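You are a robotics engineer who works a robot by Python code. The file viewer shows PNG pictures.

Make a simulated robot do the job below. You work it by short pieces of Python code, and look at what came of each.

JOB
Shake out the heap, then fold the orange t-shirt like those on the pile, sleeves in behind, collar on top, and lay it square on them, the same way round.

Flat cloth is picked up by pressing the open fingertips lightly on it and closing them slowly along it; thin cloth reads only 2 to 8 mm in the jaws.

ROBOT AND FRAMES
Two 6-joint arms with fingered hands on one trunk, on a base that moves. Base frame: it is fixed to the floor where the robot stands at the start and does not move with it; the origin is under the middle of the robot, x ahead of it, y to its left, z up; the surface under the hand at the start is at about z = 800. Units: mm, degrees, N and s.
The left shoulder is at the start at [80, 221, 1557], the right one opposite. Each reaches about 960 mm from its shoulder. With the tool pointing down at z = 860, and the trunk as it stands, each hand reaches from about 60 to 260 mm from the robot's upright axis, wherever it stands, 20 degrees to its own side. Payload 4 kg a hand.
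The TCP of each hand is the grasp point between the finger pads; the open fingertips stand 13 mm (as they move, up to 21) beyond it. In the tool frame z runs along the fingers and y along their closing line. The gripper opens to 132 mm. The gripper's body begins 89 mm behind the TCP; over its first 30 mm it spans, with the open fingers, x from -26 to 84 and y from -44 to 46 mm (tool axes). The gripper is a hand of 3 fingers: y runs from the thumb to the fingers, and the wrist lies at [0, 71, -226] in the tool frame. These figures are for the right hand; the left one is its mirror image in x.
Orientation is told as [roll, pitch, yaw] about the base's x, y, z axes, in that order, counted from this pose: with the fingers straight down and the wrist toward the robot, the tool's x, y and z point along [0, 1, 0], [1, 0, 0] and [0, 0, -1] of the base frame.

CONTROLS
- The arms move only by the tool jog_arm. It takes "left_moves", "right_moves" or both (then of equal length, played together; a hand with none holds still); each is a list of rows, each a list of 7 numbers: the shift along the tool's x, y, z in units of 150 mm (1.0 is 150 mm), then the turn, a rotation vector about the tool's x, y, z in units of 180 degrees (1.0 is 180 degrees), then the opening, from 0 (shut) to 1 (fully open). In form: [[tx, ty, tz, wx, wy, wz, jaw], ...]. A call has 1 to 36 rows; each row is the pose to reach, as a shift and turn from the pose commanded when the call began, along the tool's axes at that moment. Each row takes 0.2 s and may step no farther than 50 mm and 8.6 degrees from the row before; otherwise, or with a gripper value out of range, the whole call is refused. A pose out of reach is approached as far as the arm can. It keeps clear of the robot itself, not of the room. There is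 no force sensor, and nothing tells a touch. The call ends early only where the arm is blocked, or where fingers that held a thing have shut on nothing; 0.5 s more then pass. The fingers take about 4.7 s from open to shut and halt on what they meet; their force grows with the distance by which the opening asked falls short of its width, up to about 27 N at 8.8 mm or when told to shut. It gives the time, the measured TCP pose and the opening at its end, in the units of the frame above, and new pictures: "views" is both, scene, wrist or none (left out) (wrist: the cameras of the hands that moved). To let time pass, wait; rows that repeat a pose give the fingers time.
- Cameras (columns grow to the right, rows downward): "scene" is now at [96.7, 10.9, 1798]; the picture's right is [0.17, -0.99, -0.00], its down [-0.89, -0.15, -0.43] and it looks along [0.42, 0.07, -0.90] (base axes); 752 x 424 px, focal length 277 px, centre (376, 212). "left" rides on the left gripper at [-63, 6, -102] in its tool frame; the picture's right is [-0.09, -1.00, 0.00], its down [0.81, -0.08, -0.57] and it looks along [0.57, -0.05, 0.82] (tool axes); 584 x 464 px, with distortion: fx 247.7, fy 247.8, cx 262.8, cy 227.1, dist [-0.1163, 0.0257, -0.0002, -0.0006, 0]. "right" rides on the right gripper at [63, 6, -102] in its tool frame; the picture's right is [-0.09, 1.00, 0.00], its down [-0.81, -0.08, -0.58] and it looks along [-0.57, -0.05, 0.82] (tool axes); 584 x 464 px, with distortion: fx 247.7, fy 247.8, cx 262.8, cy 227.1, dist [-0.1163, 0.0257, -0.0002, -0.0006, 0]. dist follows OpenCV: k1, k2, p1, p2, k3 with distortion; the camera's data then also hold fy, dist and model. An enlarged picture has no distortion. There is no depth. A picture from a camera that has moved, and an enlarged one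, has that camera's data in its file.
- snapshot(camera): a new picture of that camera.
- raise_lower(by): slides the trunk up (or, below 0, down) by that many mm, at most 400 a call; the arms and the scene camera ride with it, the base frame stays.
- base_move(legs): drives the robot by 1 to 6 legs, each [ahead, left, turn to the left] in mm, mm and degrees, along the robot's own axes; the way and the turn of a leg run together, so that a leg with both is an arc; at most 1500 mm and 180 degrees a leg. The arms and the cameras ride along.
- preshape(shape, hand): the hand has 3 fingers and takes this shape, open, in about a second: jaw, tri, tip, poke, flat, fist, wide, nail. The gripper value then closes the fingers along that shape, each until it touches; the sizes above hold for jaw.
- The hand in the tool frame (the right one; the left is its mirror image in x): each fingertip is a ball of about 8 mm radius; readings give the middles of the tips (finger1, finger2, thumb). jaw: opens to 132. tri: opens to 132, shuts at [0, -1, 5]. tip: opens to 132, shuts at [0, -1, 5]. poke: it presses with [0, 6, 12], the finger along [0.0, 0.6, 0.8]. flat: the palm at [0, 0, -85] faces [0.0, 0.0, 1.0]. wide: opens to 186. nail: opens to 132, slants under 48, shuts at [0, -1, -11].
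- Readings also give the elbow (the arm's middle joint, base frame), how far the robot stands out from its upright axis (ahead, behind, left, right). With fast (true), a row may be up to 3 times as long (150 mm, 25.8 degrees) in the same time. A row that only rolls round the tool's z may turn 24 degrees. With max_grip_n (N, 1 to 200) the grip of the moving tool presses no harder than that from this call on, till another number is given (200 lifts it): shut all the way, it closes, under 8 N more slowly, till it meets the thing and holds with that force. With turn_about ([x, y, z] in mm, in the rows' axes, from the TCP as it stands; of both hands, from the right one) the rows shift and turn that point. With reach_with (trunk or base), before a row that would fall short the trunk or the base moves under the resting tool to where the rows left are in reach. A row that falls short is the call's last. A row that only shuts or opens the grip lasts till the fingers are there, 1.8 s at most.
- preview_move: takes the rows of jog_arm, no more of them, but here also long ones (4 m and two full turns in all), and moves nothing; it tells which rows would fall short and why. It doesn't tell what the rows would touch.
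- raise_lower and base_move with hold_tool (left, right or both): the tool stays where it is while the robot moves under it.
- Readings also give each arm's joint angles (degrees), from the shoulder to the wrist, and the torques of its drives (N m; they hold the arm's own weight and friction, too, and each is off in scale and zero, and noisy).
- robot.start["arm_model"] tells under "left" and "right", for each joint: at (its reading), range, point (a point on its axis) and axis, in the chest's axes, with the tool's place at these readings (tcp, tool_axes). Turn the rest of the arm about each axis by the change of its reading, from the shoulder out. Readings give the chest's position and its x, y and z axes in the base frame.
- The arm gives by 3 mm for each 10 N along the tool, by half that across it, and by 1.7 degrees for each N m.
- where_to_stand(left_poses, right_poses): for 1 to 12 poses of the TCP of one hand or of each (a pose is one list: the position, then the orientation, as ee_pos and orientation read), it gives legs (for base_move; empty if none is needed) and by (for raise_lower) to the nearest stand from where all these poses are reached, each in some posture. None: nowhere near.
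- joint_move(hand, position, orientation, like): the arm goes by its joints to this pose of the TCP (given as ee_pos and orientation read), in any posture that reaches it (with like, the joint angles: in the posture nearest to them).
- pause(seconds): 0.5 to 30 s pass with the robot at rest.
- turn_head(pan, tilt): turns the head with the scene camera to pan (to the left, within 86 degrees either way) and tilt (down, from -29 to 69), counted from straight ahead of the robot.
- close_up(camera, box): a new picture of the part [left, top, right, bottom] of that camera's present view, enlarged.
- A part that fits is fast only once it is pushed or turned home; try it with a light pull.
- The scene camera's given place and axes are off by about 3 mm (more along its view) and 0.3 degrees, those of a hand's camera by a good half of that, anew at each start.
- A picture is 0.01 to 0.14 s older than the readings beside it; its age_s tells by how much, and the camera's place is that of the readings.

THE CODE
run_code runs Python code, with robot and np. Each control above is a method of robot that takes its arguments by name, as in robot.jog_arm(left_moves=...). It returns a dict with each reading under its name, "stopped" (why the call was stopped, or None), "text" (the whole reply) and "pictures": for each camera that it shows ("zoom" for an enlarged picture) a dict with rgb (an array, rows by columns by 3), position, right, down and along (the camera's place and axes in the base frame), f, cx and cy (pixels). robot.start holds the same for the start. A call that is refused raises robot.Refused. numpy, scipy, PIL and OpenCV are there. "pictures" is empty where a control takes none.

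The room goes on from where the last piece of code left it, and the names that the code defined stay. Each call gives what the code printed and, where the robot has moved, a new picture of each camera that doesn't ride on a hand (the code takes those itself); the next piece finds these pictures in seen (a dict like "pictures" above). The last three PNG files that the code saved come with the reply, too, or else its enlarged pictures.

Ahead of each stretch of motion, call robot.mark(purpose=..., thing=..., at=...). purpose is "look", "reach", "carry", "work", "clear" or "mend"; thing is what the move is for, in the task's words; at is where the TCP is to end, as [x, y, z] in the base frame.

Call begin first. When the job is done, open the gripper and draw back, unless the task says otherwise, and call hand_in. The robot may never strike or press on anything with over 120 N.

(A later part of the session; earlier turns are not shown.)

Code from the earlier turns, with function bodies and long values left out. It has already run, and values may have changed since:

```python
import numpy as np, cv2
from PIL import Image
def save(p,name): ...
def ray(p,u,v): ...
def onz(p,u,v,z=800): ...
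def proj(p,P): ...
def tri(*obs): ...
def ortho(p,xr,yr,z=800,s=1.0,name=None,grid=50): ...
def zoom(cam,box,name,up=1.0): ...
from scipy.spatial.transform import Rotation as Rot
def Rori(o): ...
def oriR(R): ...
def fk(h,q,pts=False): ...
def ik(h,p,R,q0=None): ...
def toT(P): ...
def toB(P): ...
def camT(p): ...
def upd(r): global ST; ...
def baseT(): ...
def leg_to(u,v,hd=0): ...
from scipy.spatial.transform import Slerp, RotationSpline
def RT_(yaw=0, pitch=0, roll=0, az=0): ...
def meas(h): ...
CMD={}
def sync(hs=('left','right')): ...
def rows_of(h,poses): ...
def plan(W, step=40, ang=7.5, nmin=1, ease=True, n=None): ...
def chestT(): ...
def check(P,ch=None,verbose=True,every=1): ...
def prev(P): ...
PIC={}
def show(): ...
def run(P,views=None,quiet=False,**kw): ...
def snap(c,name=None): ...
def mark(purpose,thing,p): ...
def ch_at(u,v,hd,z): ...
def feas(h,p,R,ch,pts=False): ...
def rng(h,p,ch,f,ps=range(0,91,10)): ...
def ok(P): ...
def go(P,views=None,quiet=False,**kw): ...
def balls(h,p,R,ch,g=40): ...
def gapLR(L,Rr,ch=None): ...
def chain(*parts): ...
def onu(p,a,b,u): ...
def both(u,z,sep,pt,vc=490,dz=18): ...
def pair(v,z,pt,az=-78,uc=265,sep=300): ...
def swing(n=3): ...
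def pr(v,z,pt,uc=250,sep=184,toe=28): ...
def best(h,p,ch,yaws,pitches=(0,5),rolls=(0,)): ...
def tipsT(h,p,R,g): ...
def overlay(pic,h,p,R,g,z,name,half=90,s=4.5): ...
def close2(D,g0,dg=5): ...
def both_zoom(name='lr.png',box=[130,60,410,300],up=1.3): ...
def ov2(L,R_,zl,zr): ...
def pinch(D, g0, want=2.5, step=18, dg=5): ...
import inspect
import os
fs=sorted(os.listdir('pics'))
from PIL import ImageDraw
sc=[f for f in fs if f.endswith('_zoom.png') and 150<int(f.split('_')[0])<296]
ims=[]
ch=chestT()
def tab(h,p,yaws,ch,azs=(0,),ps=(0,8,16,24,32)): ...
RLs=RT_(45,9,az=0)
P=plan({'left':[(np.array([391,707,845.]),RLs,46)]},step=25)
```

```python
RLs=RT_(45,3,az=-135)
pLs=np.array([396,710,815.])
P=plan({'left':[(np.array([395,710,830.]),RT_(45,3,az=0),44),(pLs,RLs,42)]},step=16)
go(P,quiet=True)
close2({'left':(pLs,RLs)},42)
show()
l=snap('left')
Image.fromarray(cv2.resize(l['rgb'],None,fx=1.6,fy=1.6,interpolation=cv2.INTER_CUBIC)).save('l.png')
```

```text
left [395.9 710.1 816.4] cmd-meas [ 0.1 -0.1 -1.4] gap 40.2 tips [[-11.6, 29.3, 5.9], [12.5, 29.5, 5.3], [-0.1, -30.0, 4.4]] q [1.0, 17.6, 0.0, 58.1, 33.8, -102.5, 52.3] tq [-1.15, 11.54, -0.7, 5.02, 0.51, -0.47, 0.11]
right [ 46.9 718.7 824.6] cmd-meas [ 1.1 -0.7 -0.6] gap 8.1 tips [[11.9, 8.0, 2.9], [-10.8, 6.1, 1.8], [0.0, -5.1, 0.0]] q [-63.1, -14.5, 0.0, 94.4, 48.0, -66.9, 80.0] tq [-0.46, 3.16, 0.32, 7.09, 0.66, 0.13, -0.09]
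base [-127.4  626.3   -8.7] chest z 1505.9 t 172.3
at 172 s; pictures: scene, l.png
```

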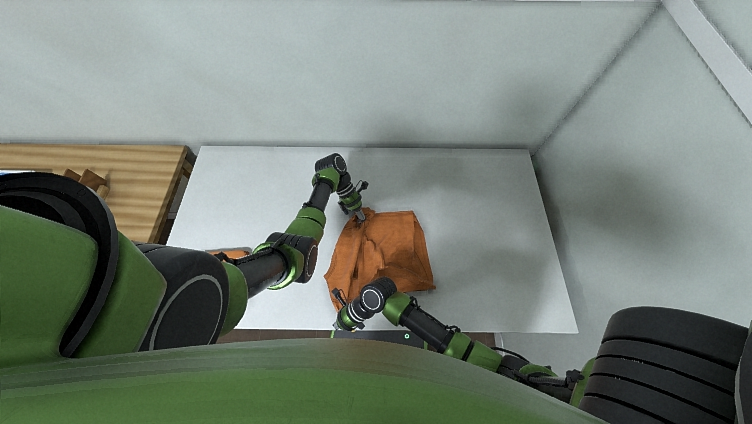

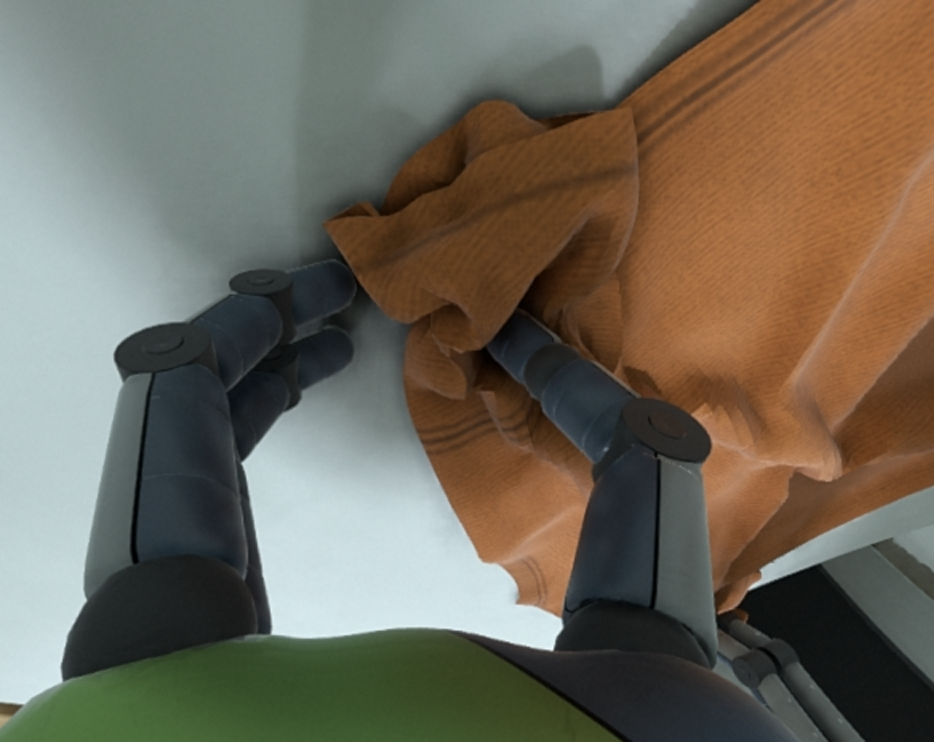

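```python
pLs=np.array([396,710,816.])
P=close2({'left':(pLs,RLs)},42)
print(type(P), {k:len(v) for k,v in P.items()} if isinstance(P,dict) else P)
print([np.round(x[2],1) for x in P['left']])
go(P,views='wrist')
Image.fromarray(cv2.resize(PIC['left']['rgb'],None,fx=1.6,fy=1.6,interpolation=cv2.INTER_CUBIC)).save('l.png')
```

```text
<class 'dict'> {'left': 10}
[np.float64(37.0), np.float64(32.0), np.float64(27.0), np.float64(22.0), np.float64(17.0), np.float64(12.0), np.float64(7.0), np.float64(2.0), np.float64(0.0), np.float64(0.0)]
left [395.6 710.1 815.5] cmd-meas [ 0.4 -0.1  0.5] gap 11.7 tips [[-12.3, 8.3, 1.5], [12.0, 6.7, 1.0], [0.1, -5.2, 0.1]] q [1.0, 17.5, 0.0, 58.1, 33.7, -102.4, 52.3] tq [-0.05, 12.88, -0.72, 6.71, 0.47, -0.25, 0.0]
right [ 47.3 718.7 824.6] cmd-meas [ 0.7 -0.7 -0.6] gap 8.1 tips [[11.9, 8.0, 2.9], [-10.8, 6.1, 1.8], [0.0, -5.1, 0.0]] q [-63.0, -14.5, 0.0, 94.4, 48.0, -66.9, 80.0] tq [-0.39, 3.35, 0.05, 6.83, 0.64, 0.08, -0.05]
base [-127.5  626.3   -8.7] chest z 1505.8 t 174.7
at 175 s; pictures: scene, l.png
```

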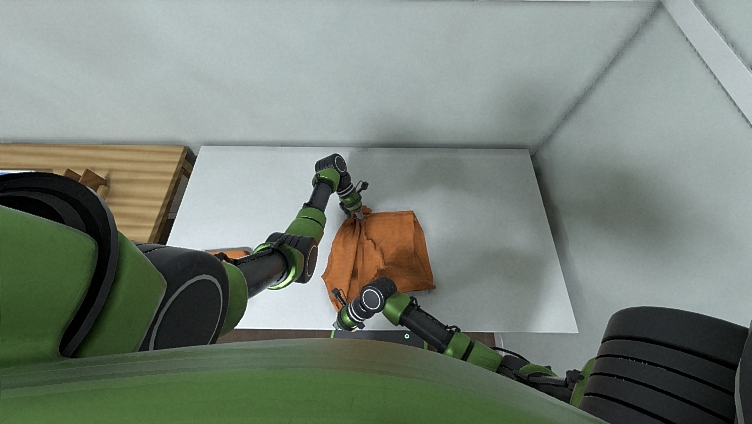

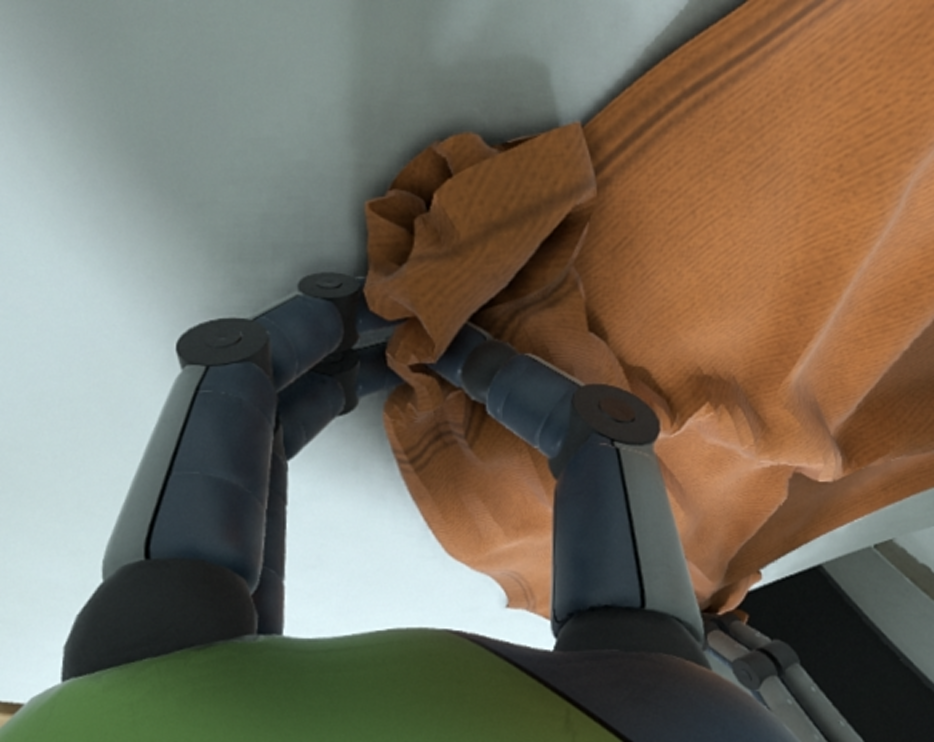

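```python
mark('work','orange t-shirt',(436,724,830))
pR,RR,_=CMD['right']
P=plan({'left':[(np.array([406,714,830.]),RT_(42,6,az=0),0),(np.array([436,726,830.]),RT_(35,9,az=0),0)],
        'right':[(pR+np.array([8,0,2]),RR,0),(np.array([83,720,824.]),RR,0)]},step=16)
print(gapLR(P['left'][-1],P['right'][-1]) )
go(P,views='both')
Image.fromarray(np.hstack([PIC['left']['rgb'],PIC['right']['rgb']])).save('lr.png')
Z=camT(zoom('scene',[305,185,475,325],'z.png',1.5))
o=ortho(Z,(-20,520),(360,860),z=806,s=1.8,name='o.png',grid=50)
```

```text
(89, 'elbow', 'wrist', 0, 0)
left [435.5 726.6 830.2] cmd-meas [ 0.5 -0.6 -0.2] gap 11.7 tips [[-11.7, 8.4, 2.8], [11.7, 7.8, 2.5], [0.1, -5.2, 0.1]] q [0.8, 16.9, 0.0, 63.4, 25.1, -101.6, 41.3] tq [-0.54, 13.7, -0.93, 6.99, 0.4, -0.02, -0.01]
right [ 82.6 721.3 824.6] cmd-meas [ 0.4 -1.3 -0.6] gap 8.1 tips [[11.9, 8.0, 2.9], [-10.8, 6.1, 1.8], [0.0, -5.1, 0.0]] q [-58.0, -10.7, 0.0, 91.3, 47.9, -71.3, 77.2] tq [-0.72, 4.44, 0.2, 6.71, 0.59, 0.05, -0.08]
base [-127.5  626.3   -8.7] chest z 1505.8 t 176.7
at 177 s; pictures: scene, lr.png, z.png, o.png
```

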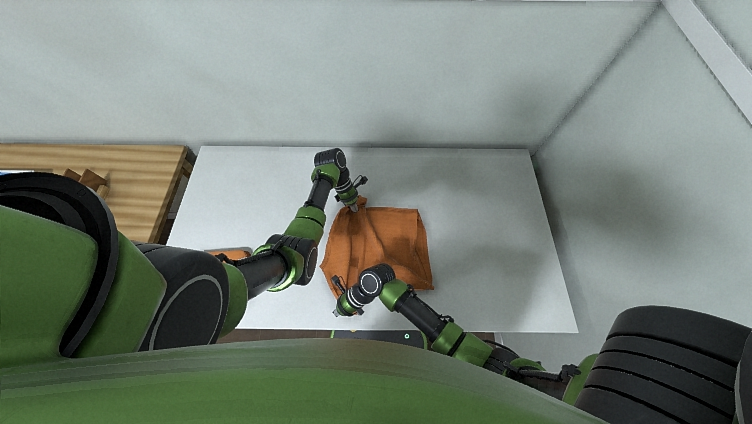

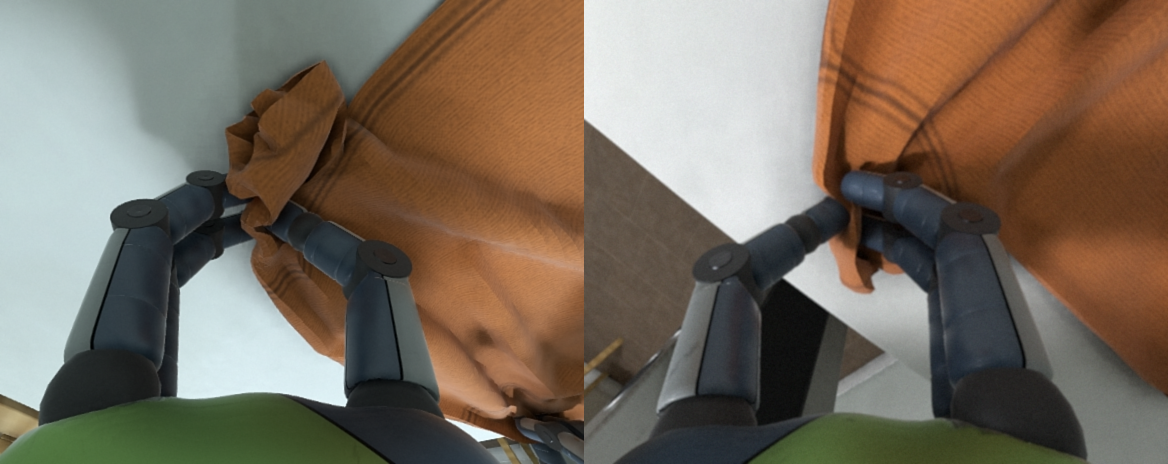

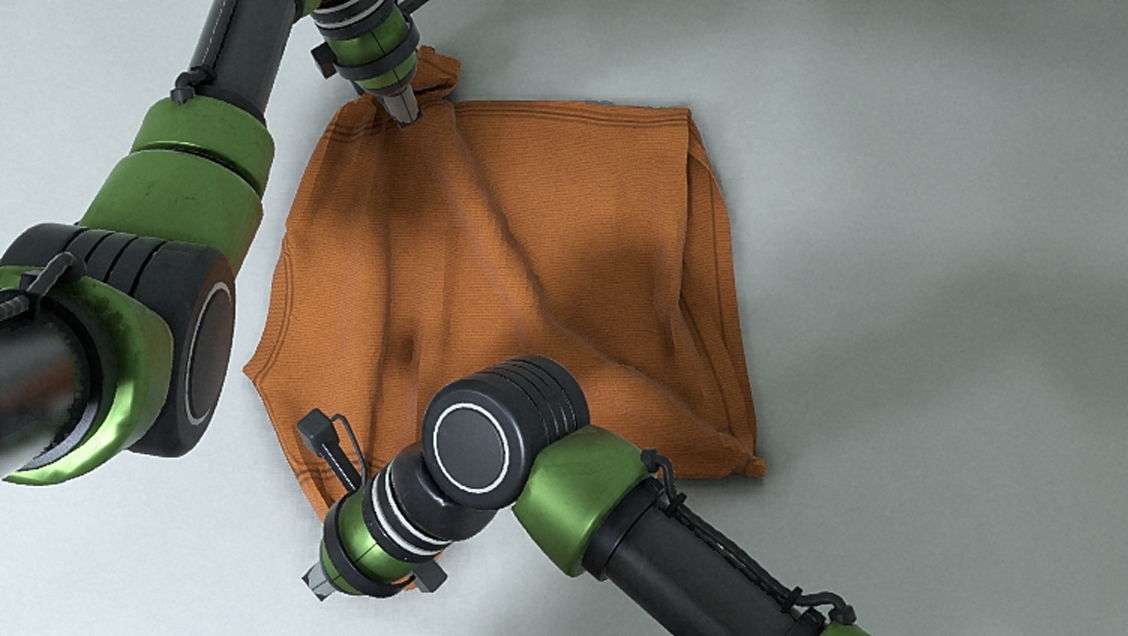

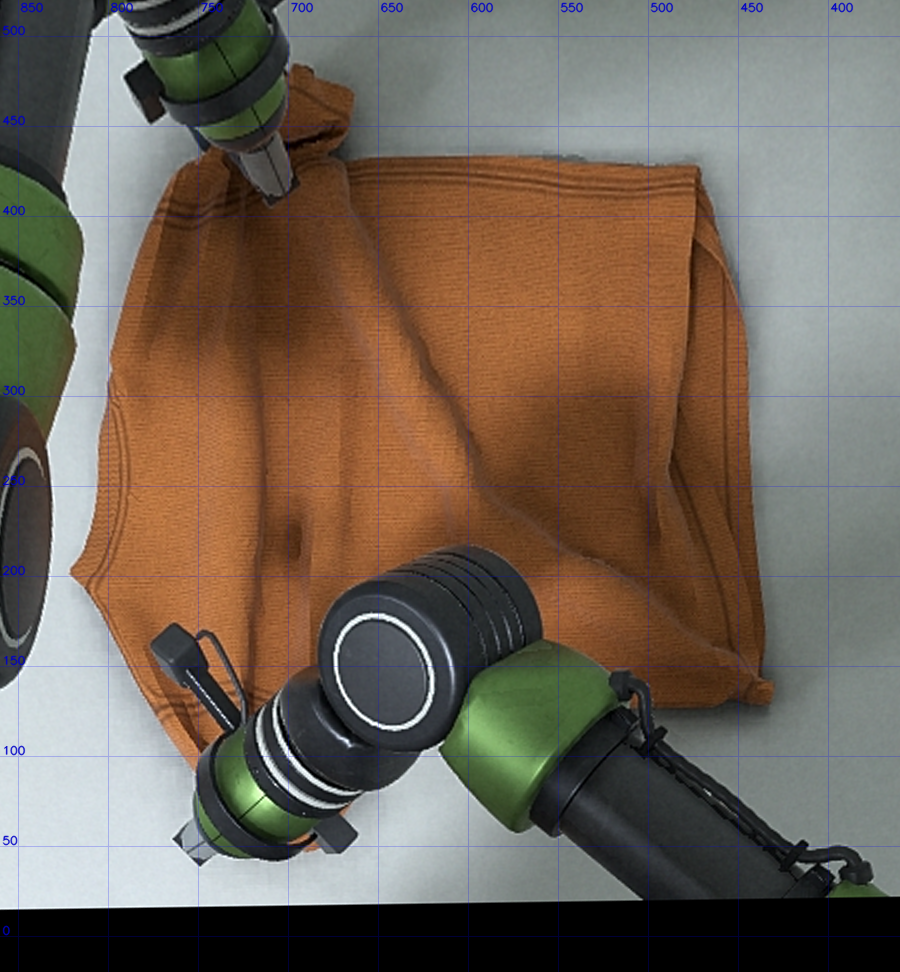

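```python
pR,RR,_=CMD['right']
RRh=RT_(-15,7,az=25)
mark('reach','far hem corner of the orange t-shirt',(417,490,815))
P=chain(lambda:plan({'right':[(pR+np.array([0,0,-2]),RR,14)]},n=1),
        lambda:plan({'right':[(pR+np.array([-2,0,3]),RR,28)]},n=1),
        lambda:plan({'right':[(np.array([82,712,858.]),RR,36),(np.array([150,640,890.]),RT_(-35,16,az=45),42),(np.array([330,530,885.]),RT_(-20,14,az=25),46),(np.array([416,491,850.]),RRh,46)]},step=40))
print(len(P['right']),min(gapLR(CMD['left'],x)[0] for x in P['right'][::2]))
check(P)
go(P,views='both')
overlay(PIC['right'],'right',(417,490,815),RRh,46,804,'a.png')
Z=camT(zoom('scene',[305,185,475,325],'z.png',1.5))
o=ortho(Z,(-20,520),(360,860),z=806,s=1.8,name='o.png',grid=50)
```

```text
14 80
right 14 errs [0, 0, 0, 0, 0, 0, 0, 0, 0, 0, 0, 0, 0, 0] q_end [-16, 31, 0, 44, 16, -106, 20]
left [435.4 726.7 830.3] cmd-meas [ 0.6 -0.7 -0.3] gap 11.7 tips [[-11.7, 8.4, 2.8], [11.7, 7.8, 2.5], [0.1, -5.2, 0.1]] q [0.8, 16.6, 0.0, 63.9, 25.2, -101.8, 41.4] tq [-0.76, 13.61, -0.56, 6.63, 0.39, -0.24, -0.02]
right [415.1 492.2 851.1] cmd-meas [ 0.9 -1.2 -1.1] gap 45.0 tips [[12.4, 30.1, 4.9], [-11.4, 30.3, 4.7], [-0.1, -32.0, 4.1]] q [-15.8, 29.4, 0.0, 47.5, 16.6, -107.5, 20.9] tq [-0.77, 17.07, 0.31, 5.65, 0.12, -0.28, -0.1]
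base [-127.5  626.3   -8.7] chest z 1505.8 t 180.1
at 180 s; pictures: scene, a.png, z.png, o.png
```

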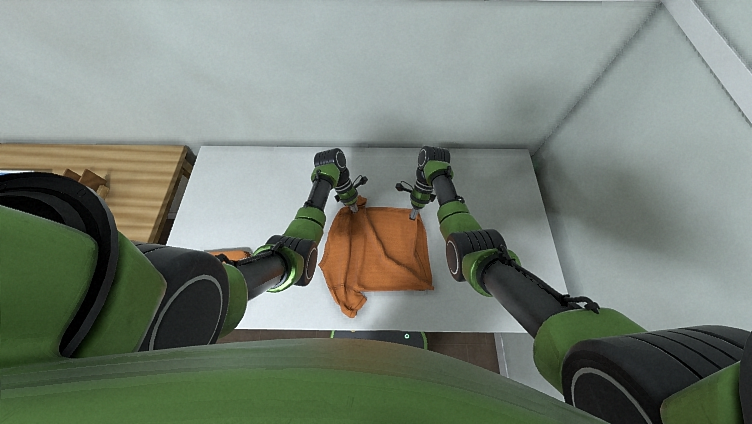

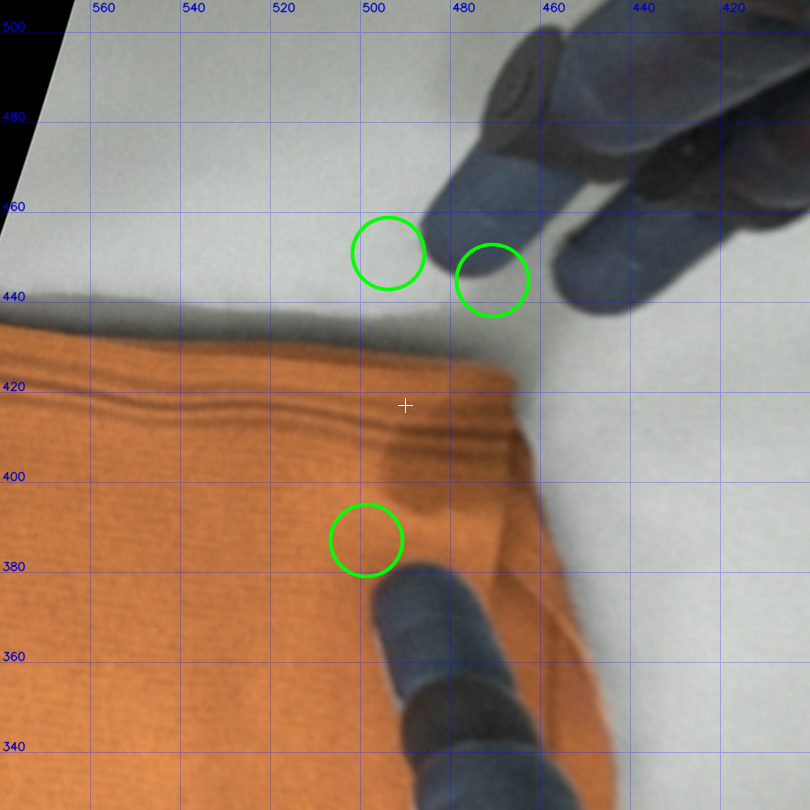

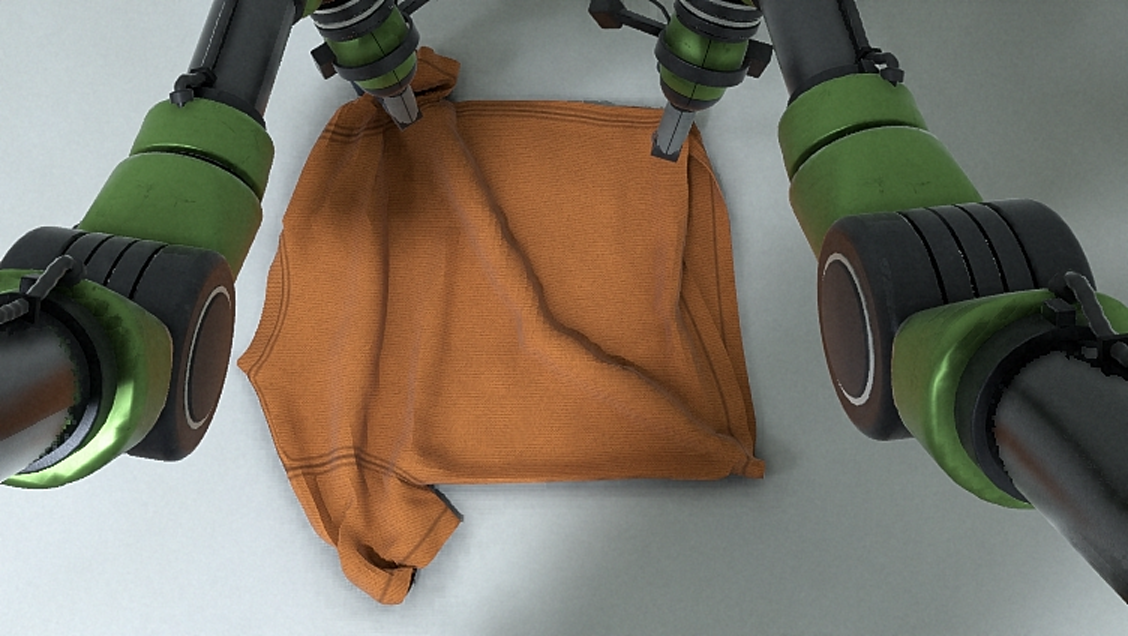

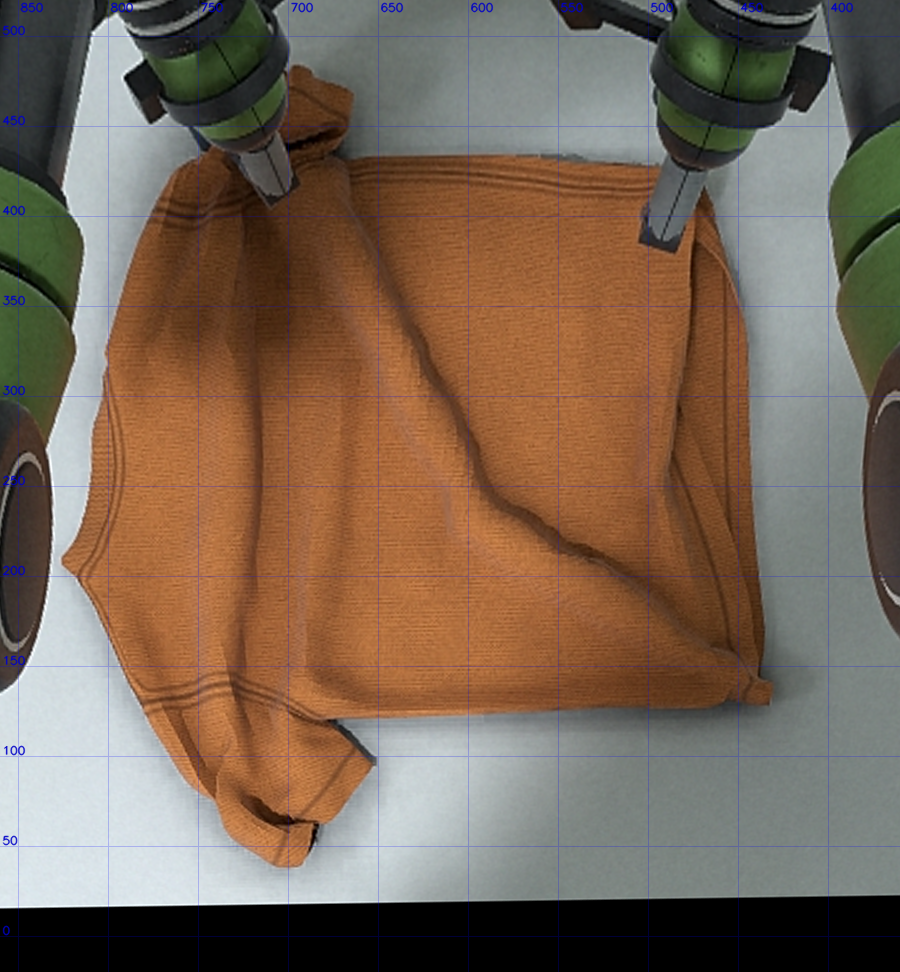

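```python
pRh=np.array([414,484,815.])
go(plan({'right':[(pRh,RRh,44)]},step=18),quiet=True)
d=meas('right')[0][2]-pRh[2];print('touch z',meas('right')[0][2].round(1),'give',round(d,1))
pRh[2]+=np.clip(d-2.5,-3,6)
P=close2({'right':(pRh,RRh)},44)
n=len(P['right'])
P={'right':[(p-np.array([0,0,1.5*min(1,(i+1)/(n-2))]),R,g) for i,(p,R,g) in enumerate(P['right'])]}
go(P,views='wrist')
Image.fromarray(cv2.resize(PIC['right']['rgb'],None,fx=1.6,fy=1.6,interpolation=cv2.INTER_CUBIC)).save('r.png')
```

```text
touch z 818.8 give 3.8
left [435.7 726.1 830.2] cmd-meas [ 0.3 -0.1 -0.2] gap 11.7 tips [[-11.8, 7.6, 2.3], [11.7, 7.8, 2.5], [0.1, -5.2, 0.1]] q [0.8, 16.7, 0.0, 63.9, 25.2, -101.8, 41.5] tq [-0.71, 12.92, -0.49, 7.62, 0.44, -0.3, 0.06]
right [414.1 484.8 815.1] cmd-meas [-0.1 -0.8 -0.3] gap 10.2 tips [[12.0, 6.5, 3.9], [-12.3, 7.4, 3.8], [0.1, -7.6, 1.4]] q [-15.0, 33.4, 0.0, 34.0, 15.6, -98.6, 17.5] tq [0.18, 16.21, 0.47, 5.01, 0.07, -0.48, -0.05]
base [-127.5  626.3   -8.7] chest z 1505.8 t 184.8
at 185 s; pictures: scene, r.png
```

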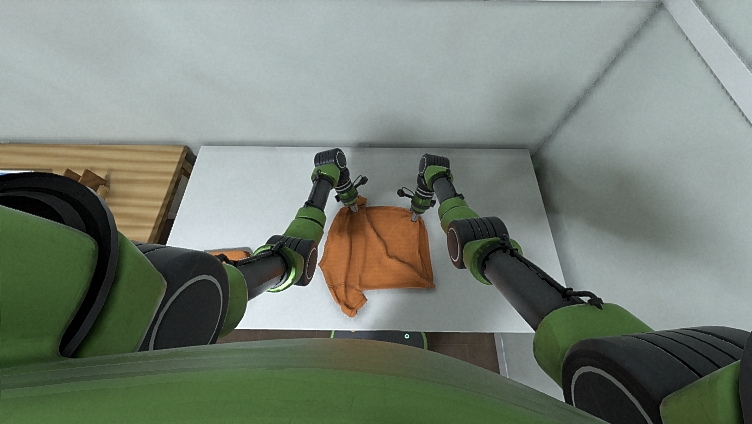

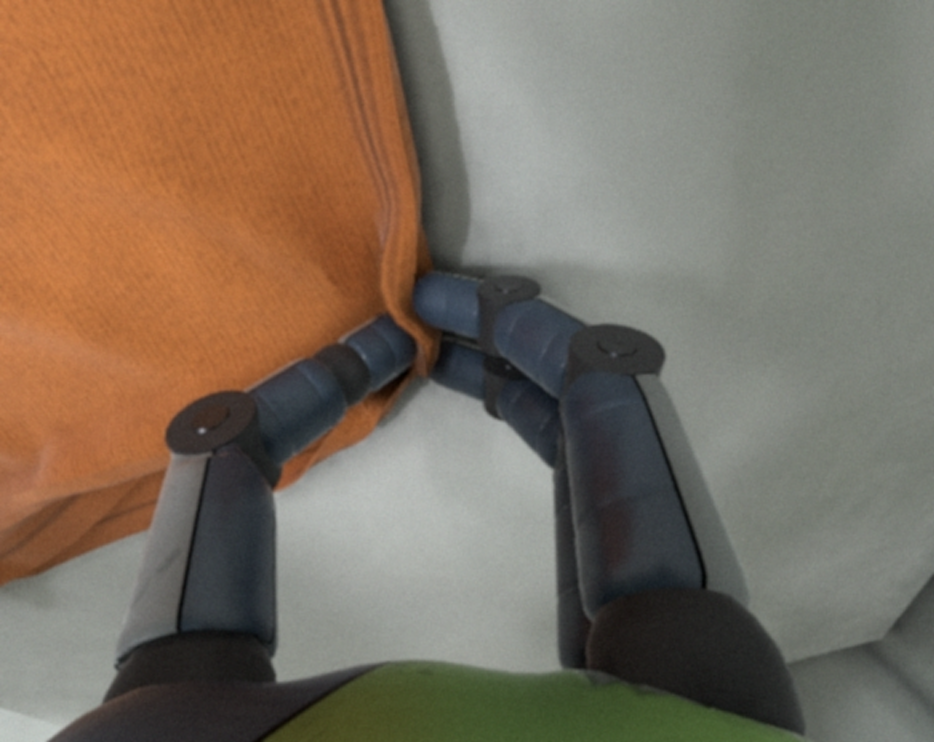

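```python
mark('work','far side of the orange t-shirt',(415,454,826))
pL,RL,_=CMD['left']
P=plan({'right':[(np.array([414,478,824.]),RT_(-12,9,az=20),0),(np.array([415,454,826.]),RT_(-8,10,az=10),0)],
        'left':[(pL+np.array([-1,0,0]),RL,0),(np.array([432,728,828.]),RT_(30,10,az=0),0)]},step=12)
go(P,views='both')
Image.fromarray(np.hstack([PIC['left']['rgb'],PIC['right']['rgb']])).save('lr.png')
Z=camT(zoom('scene',[305,185,475,325],'z.png',1.5))
o=ortho(Z,(-20,520),(360,860),z=806,s=1.8,name='o.png',grid=50)
```

```text
left [431.9 728.1 827.8] cmd-meas [ 0.1 -0.1  0.2] gap 11.4 tips [[-11.8, 7.6, 2.3], [12.1, 7.5, 1.6], [0.1, -4.9, -1.1]] q [0.5, 16.0, 0.0, 64.6, 22.9, -102.7, 37.0] tq [-0.43, 12.13, -0.39, 7.13, 0.13, -0.34, 0.14]
right [414.2 454.7 826.9] cmd-meas [ 0.8 -0.7 -0.9] gap 9.3 tips [[12.0, 6.5, 3.9], [-12.0, 8.1, 3.0], [0.1, -7.6, 1.4]] q [-13.4, 27.3, 0.0, 47.3, 9.2, -103.6, 11.5] tq [-0.46, 15.4, 0.4, 6.38, -0.14, -0.44, 0.03]
base [-127.5  626.3   -8.7] chest z 1505.8 t 186.3
at 186 s; pictures: scene, lr.png, z.png, o.png
```

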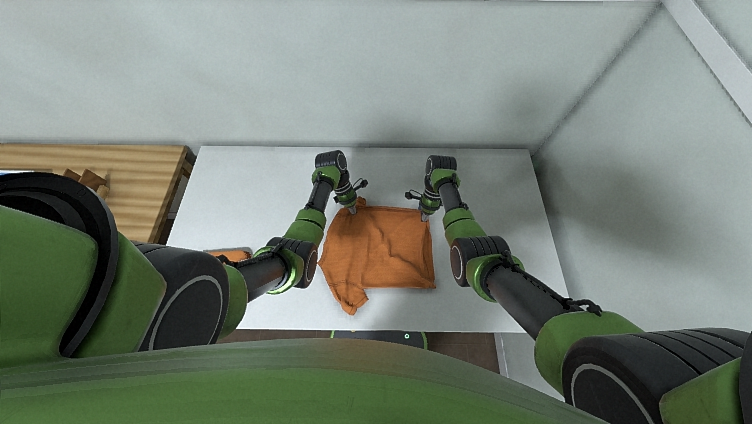

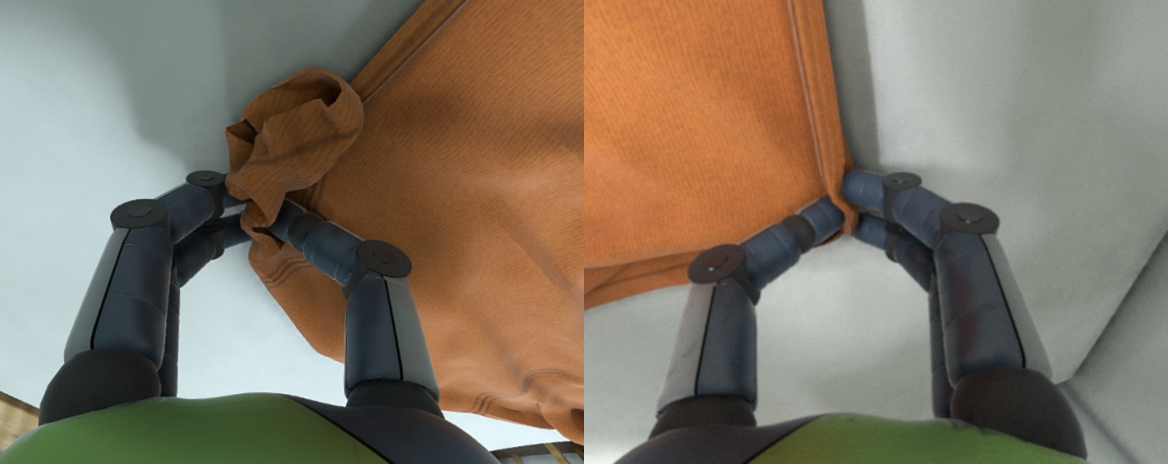

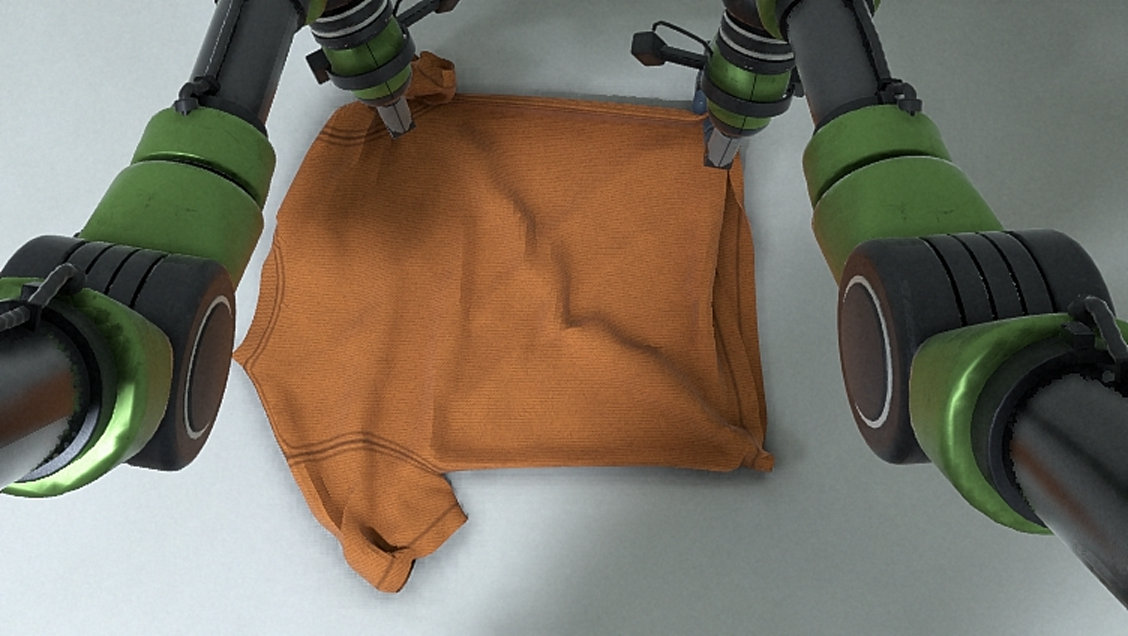

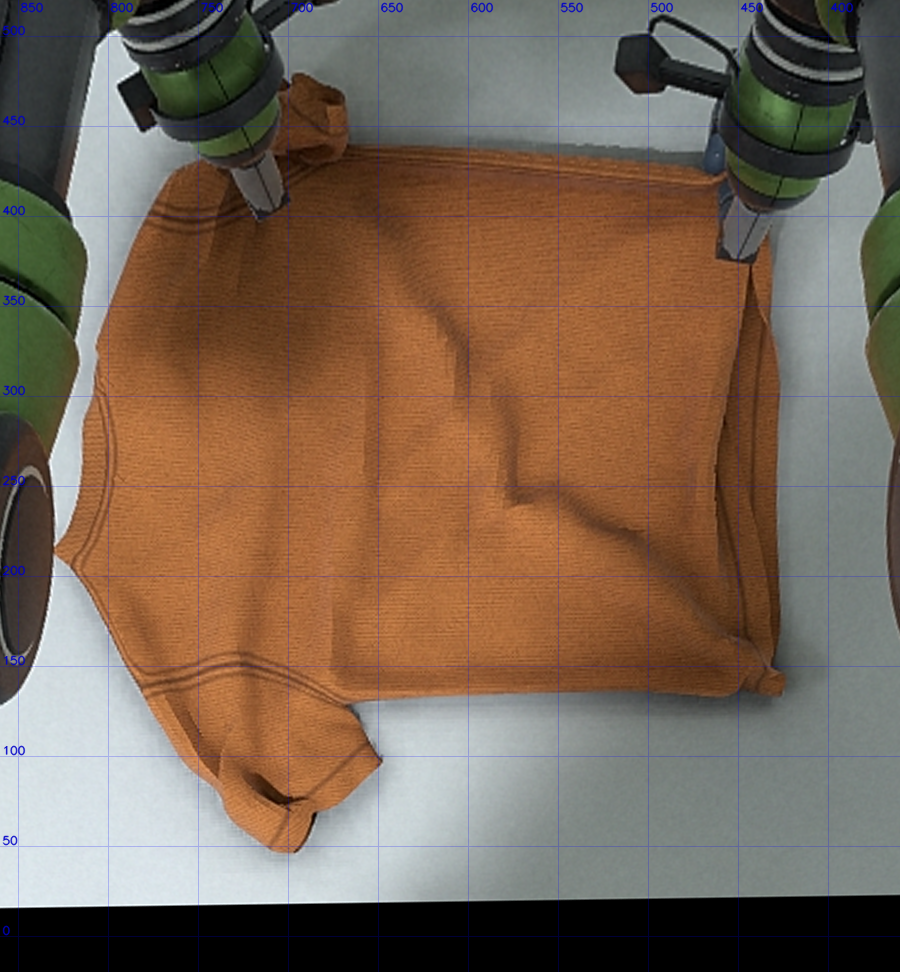

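```python
def arc(p0,p1,h,R0,R1,n,g=0,rs=None):
    p0=np.array(p0,float);p1=np.array(p1,float);S=Slerp([0,1],Rot.from_matrix([R0,R1]));out=[]
    for i in range(1,n+1):
        s=i/n;a=np.pi*s;w=(1-np.cos(a))/2
        p=p0+(p1-p0)*w;p[2]+=h*np.sin(a)
        out.append((p,S(rs(s) if rs else s).as_matrix(),g))
    return out
mark('work','far side of the orange t-shirt',(292,728,828))
pL,RL,_=CMD['left'];pR,RR,_=CMD['right']
P={'left':arc(pL,(292,729,829),44,RL,RT_(18,30,az=0),10),'right':arc(pR,(325,455,824),27,RR,RT_(-2,32,az=0),10)}
r=check(P);print([x[1][5] for x in r['left']],[x[1][5] for x in r['right']])
print(min(gapLR(a,b)[0] for a,b in zip(P['left'],P['right'])))
go(P,views='both')
Image.fromarray(np.hstack([PIC['left']['rgb'],PIC['right']['rgb']])).save('lr.png')
Z=camT(zoom('scene',[305,185,475,325],'z.png',1.5))
o=ortho(Z,(-20,520),(360,860),z=806,s=1.8,name='o.png',grid=50)
```

```text
left 10 errs [0, 0, 0, 0, 0, 0, 0, 0, 0, 0] q_end [-9, -16, 0, 100, 14, -88, 32]
right 10 errs [0, 0, 0, 0, 0, 0, 0, 0, 0, 0] q_end [-18, -3, 0, 86, 3, -91, 11]
[-104, -105, -106, -107, -106, -104, -101, -97, -92, -88] [-104, -105, -106, -106, -105, -104, -102, -98, -95, -91]
103
left [291.5 729.3 829. ] cmd-meas [ 0.5 -0.3  0. ] gap 11.4 tips [[-12.1, 7.7, 3.5], [12.1, 7.5, 1.6], [0.1, -4.9, -1.1]] q [-9.2, -16.9, 0.0, 100.1, 13.4, -87.6, 31.8] tq [0.08, 1.41, -0.79, 7.09, 0.05, -0.05, 0.07]
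right [323.8 455.6 825.2] cmd-meas [ 1.2 -0.6 -1.2] gap 9.0 tips [[12.0, 6.5, 3.9], [-12.0, 8.1, 3.0], [-0.1, -6.7, 1.2]] q [-18.3, -3.5, 0.0, 87.3, 2.4, -91.6, 11.1] tq [0.12, 6.65, -0.01, 5.76, -0.27, -0.04, -0.02]
base [-127.5  626.3   -8.7] chest z 1505.9 t 189.0
at 189 s; pictures: scene, lr.png, z.png, o.png
```

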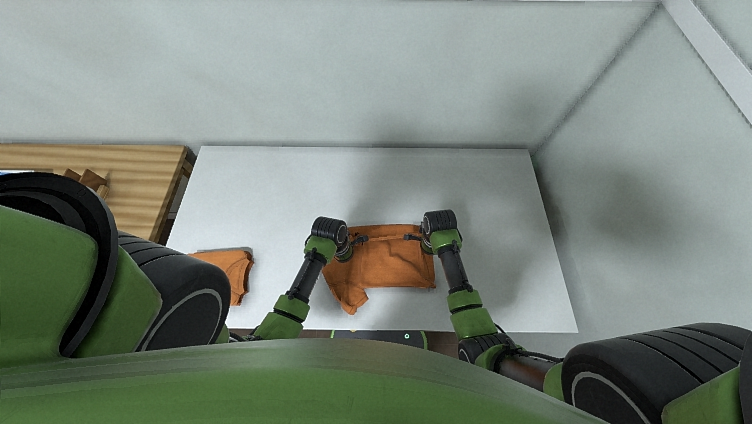

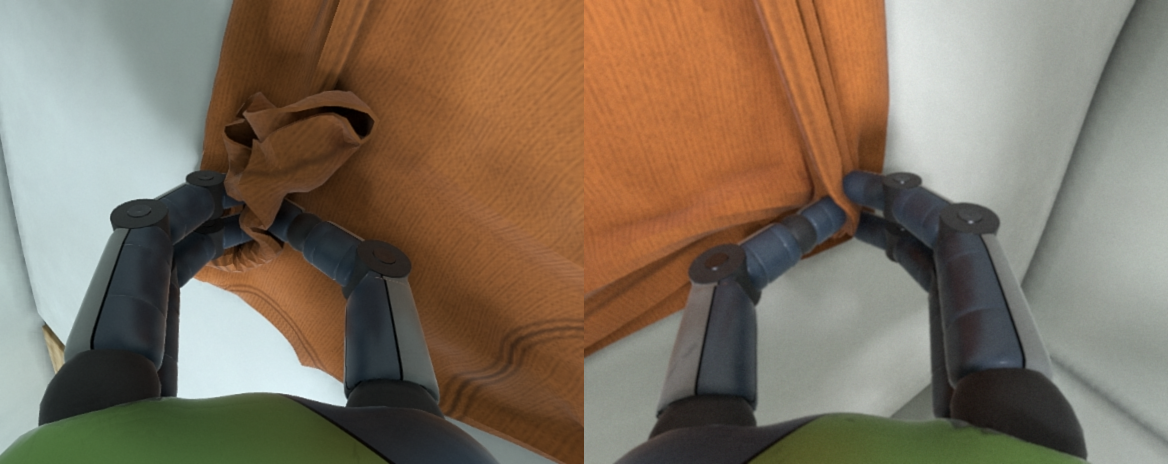

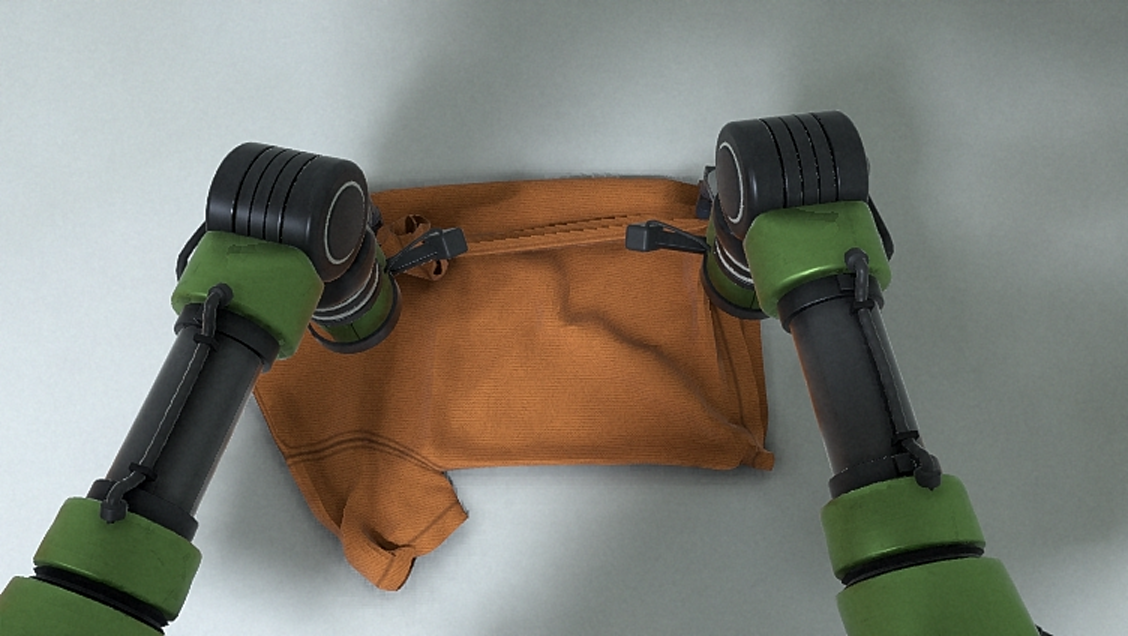

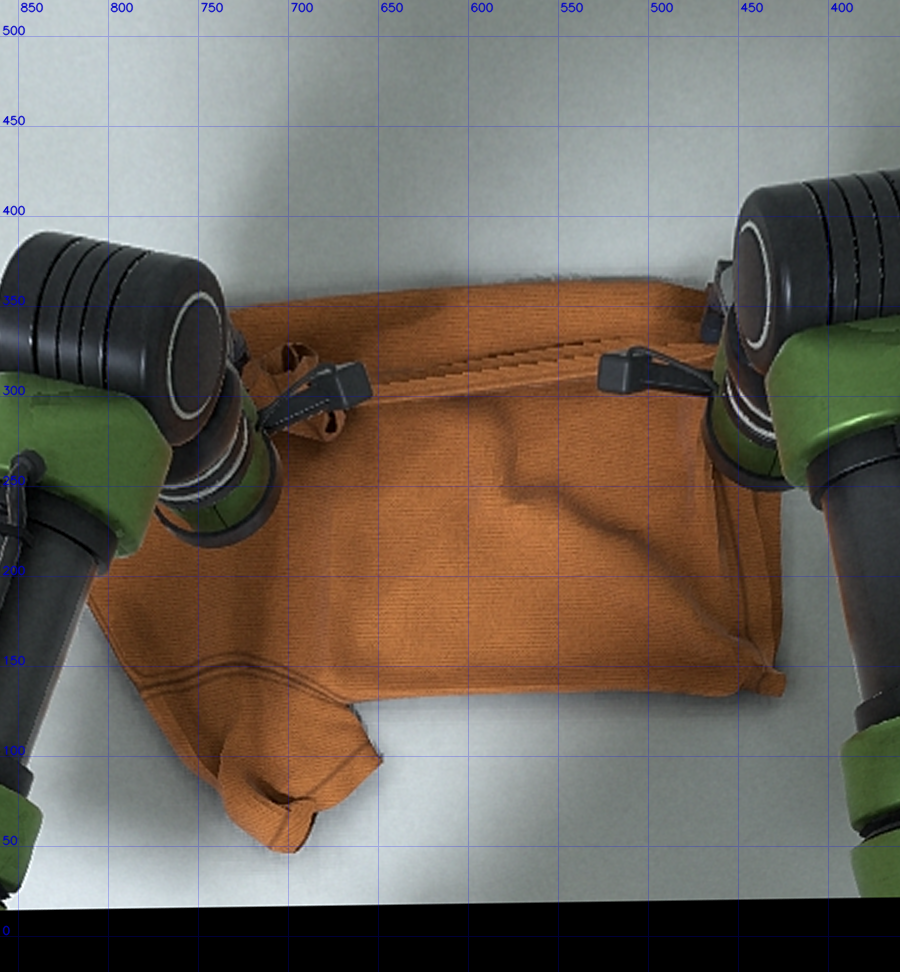

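```python
ortho(PIC['left'],(200,420),(560,860),z=807,s=2.6,name='a.png',grid=20)
ortho(PIC['right'],(200,420),(380,640),z=807,s=2.6,name='b.png',grid=20)
Image.fromarray(np.hstack([np.array(Image.open('a.png')),np.array(Image.open('b.png'))])).save('ab.png');os.remove('a.png');os.remove('b.png')
print(PIC['left']['position'],PIC['right']['position'])
```

```text
[262.89503539 671.58610049 930.2       ] [276.74961159 518.32273005 916.5       ]
at 189 s; pictures: ab.png
```

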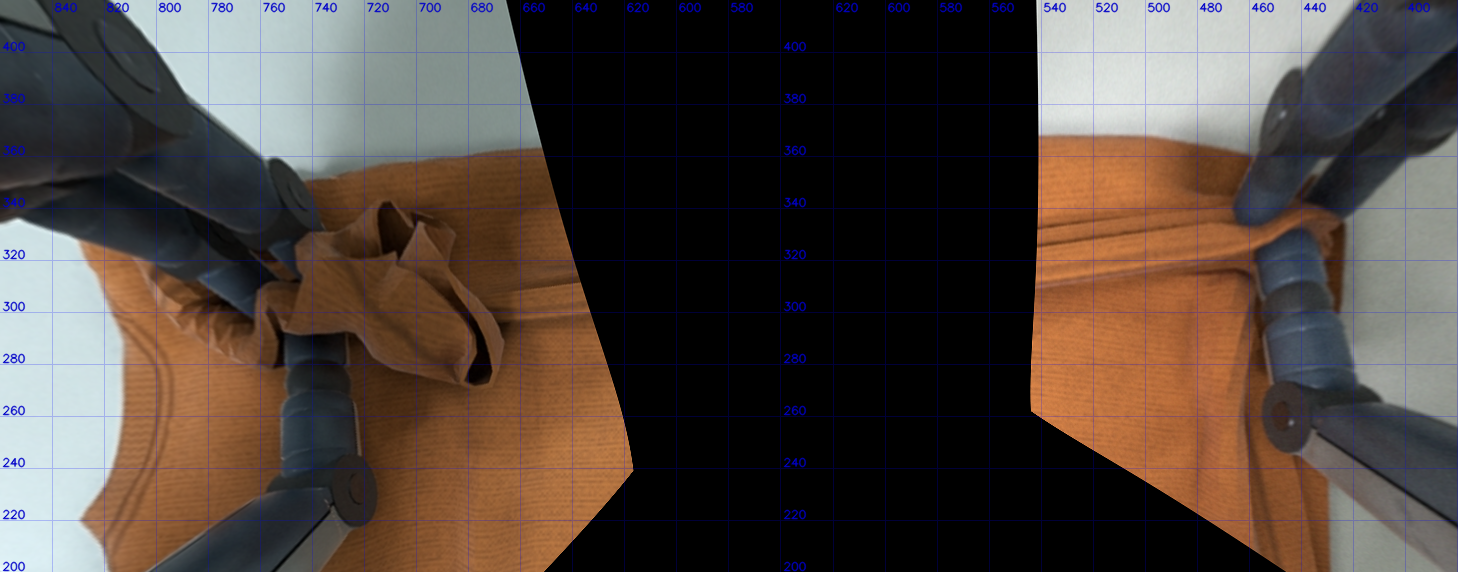

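```python
pL,RL,_=CMD['left'];pR,RR,_=CMD['right']
P={'left':arc(pL,(315,729,826),12,RL,RT_(18,28,az=0),5),'right':arc(pR,(336,455,821),7,RR,RT_(-2,30,az=0),5)}
go(P,views='both')
ortho(PIC['left'],(200,420),(560,860),z=807,s=2.6,name='a.png',grid=20)
ortho(PIC['right'],(200,420),(380,640),z=807,s=2.6,name='b.png',grid=20)
Image.fromarray(np.hstack([np.array(Image.open('a.png')),np.array(Image.open('b.png'))])).save('ab.png');os.remove('a.png');os.remove('b.png')
Z=camT(zoom('scene',[305,185,475,325],'z.png',1.5))
o=ortho(Z,(-20,520),(360,860),z=806,s=1.8,name='o.png',grid=50)
```

```text
left [314.6 729.  826.2] cmd-meas [ 0.4 -0.  -0.2] gap 11.4 tips [[-12.1, 7.7, 3.5], [12.1, 7.5, 1.6], [0.1, -4.9, -1.1]] q [-7.3, -12.5, 0.0, 96.3, 13.9, -90.5, 30.4] tq [0.27, 3.72, -0.83, 7.08, 0.09, -0.05, 0.0]
right [334.4 455.9 822.5] cmd-meas [ 1.6 -0.9 -1.5] gap 9.0 tips [[12.0, 6.5, 3.9], [-11.9, 9.0, 3.9], [-0.1, -7.1, -0.2]] q [-17.9, -0.8, 0.0, 84.3, 2.7, -93.0, 10.7] tq [-0.21, 7.22, 0.47, 5.61, -0.1, 0.07, 0.03]
base [-127.5  626.3   -8.7] chest z 1505.9 t 190.7
at 191 s; pictures: scene, ab.png, z.png, o.png
```

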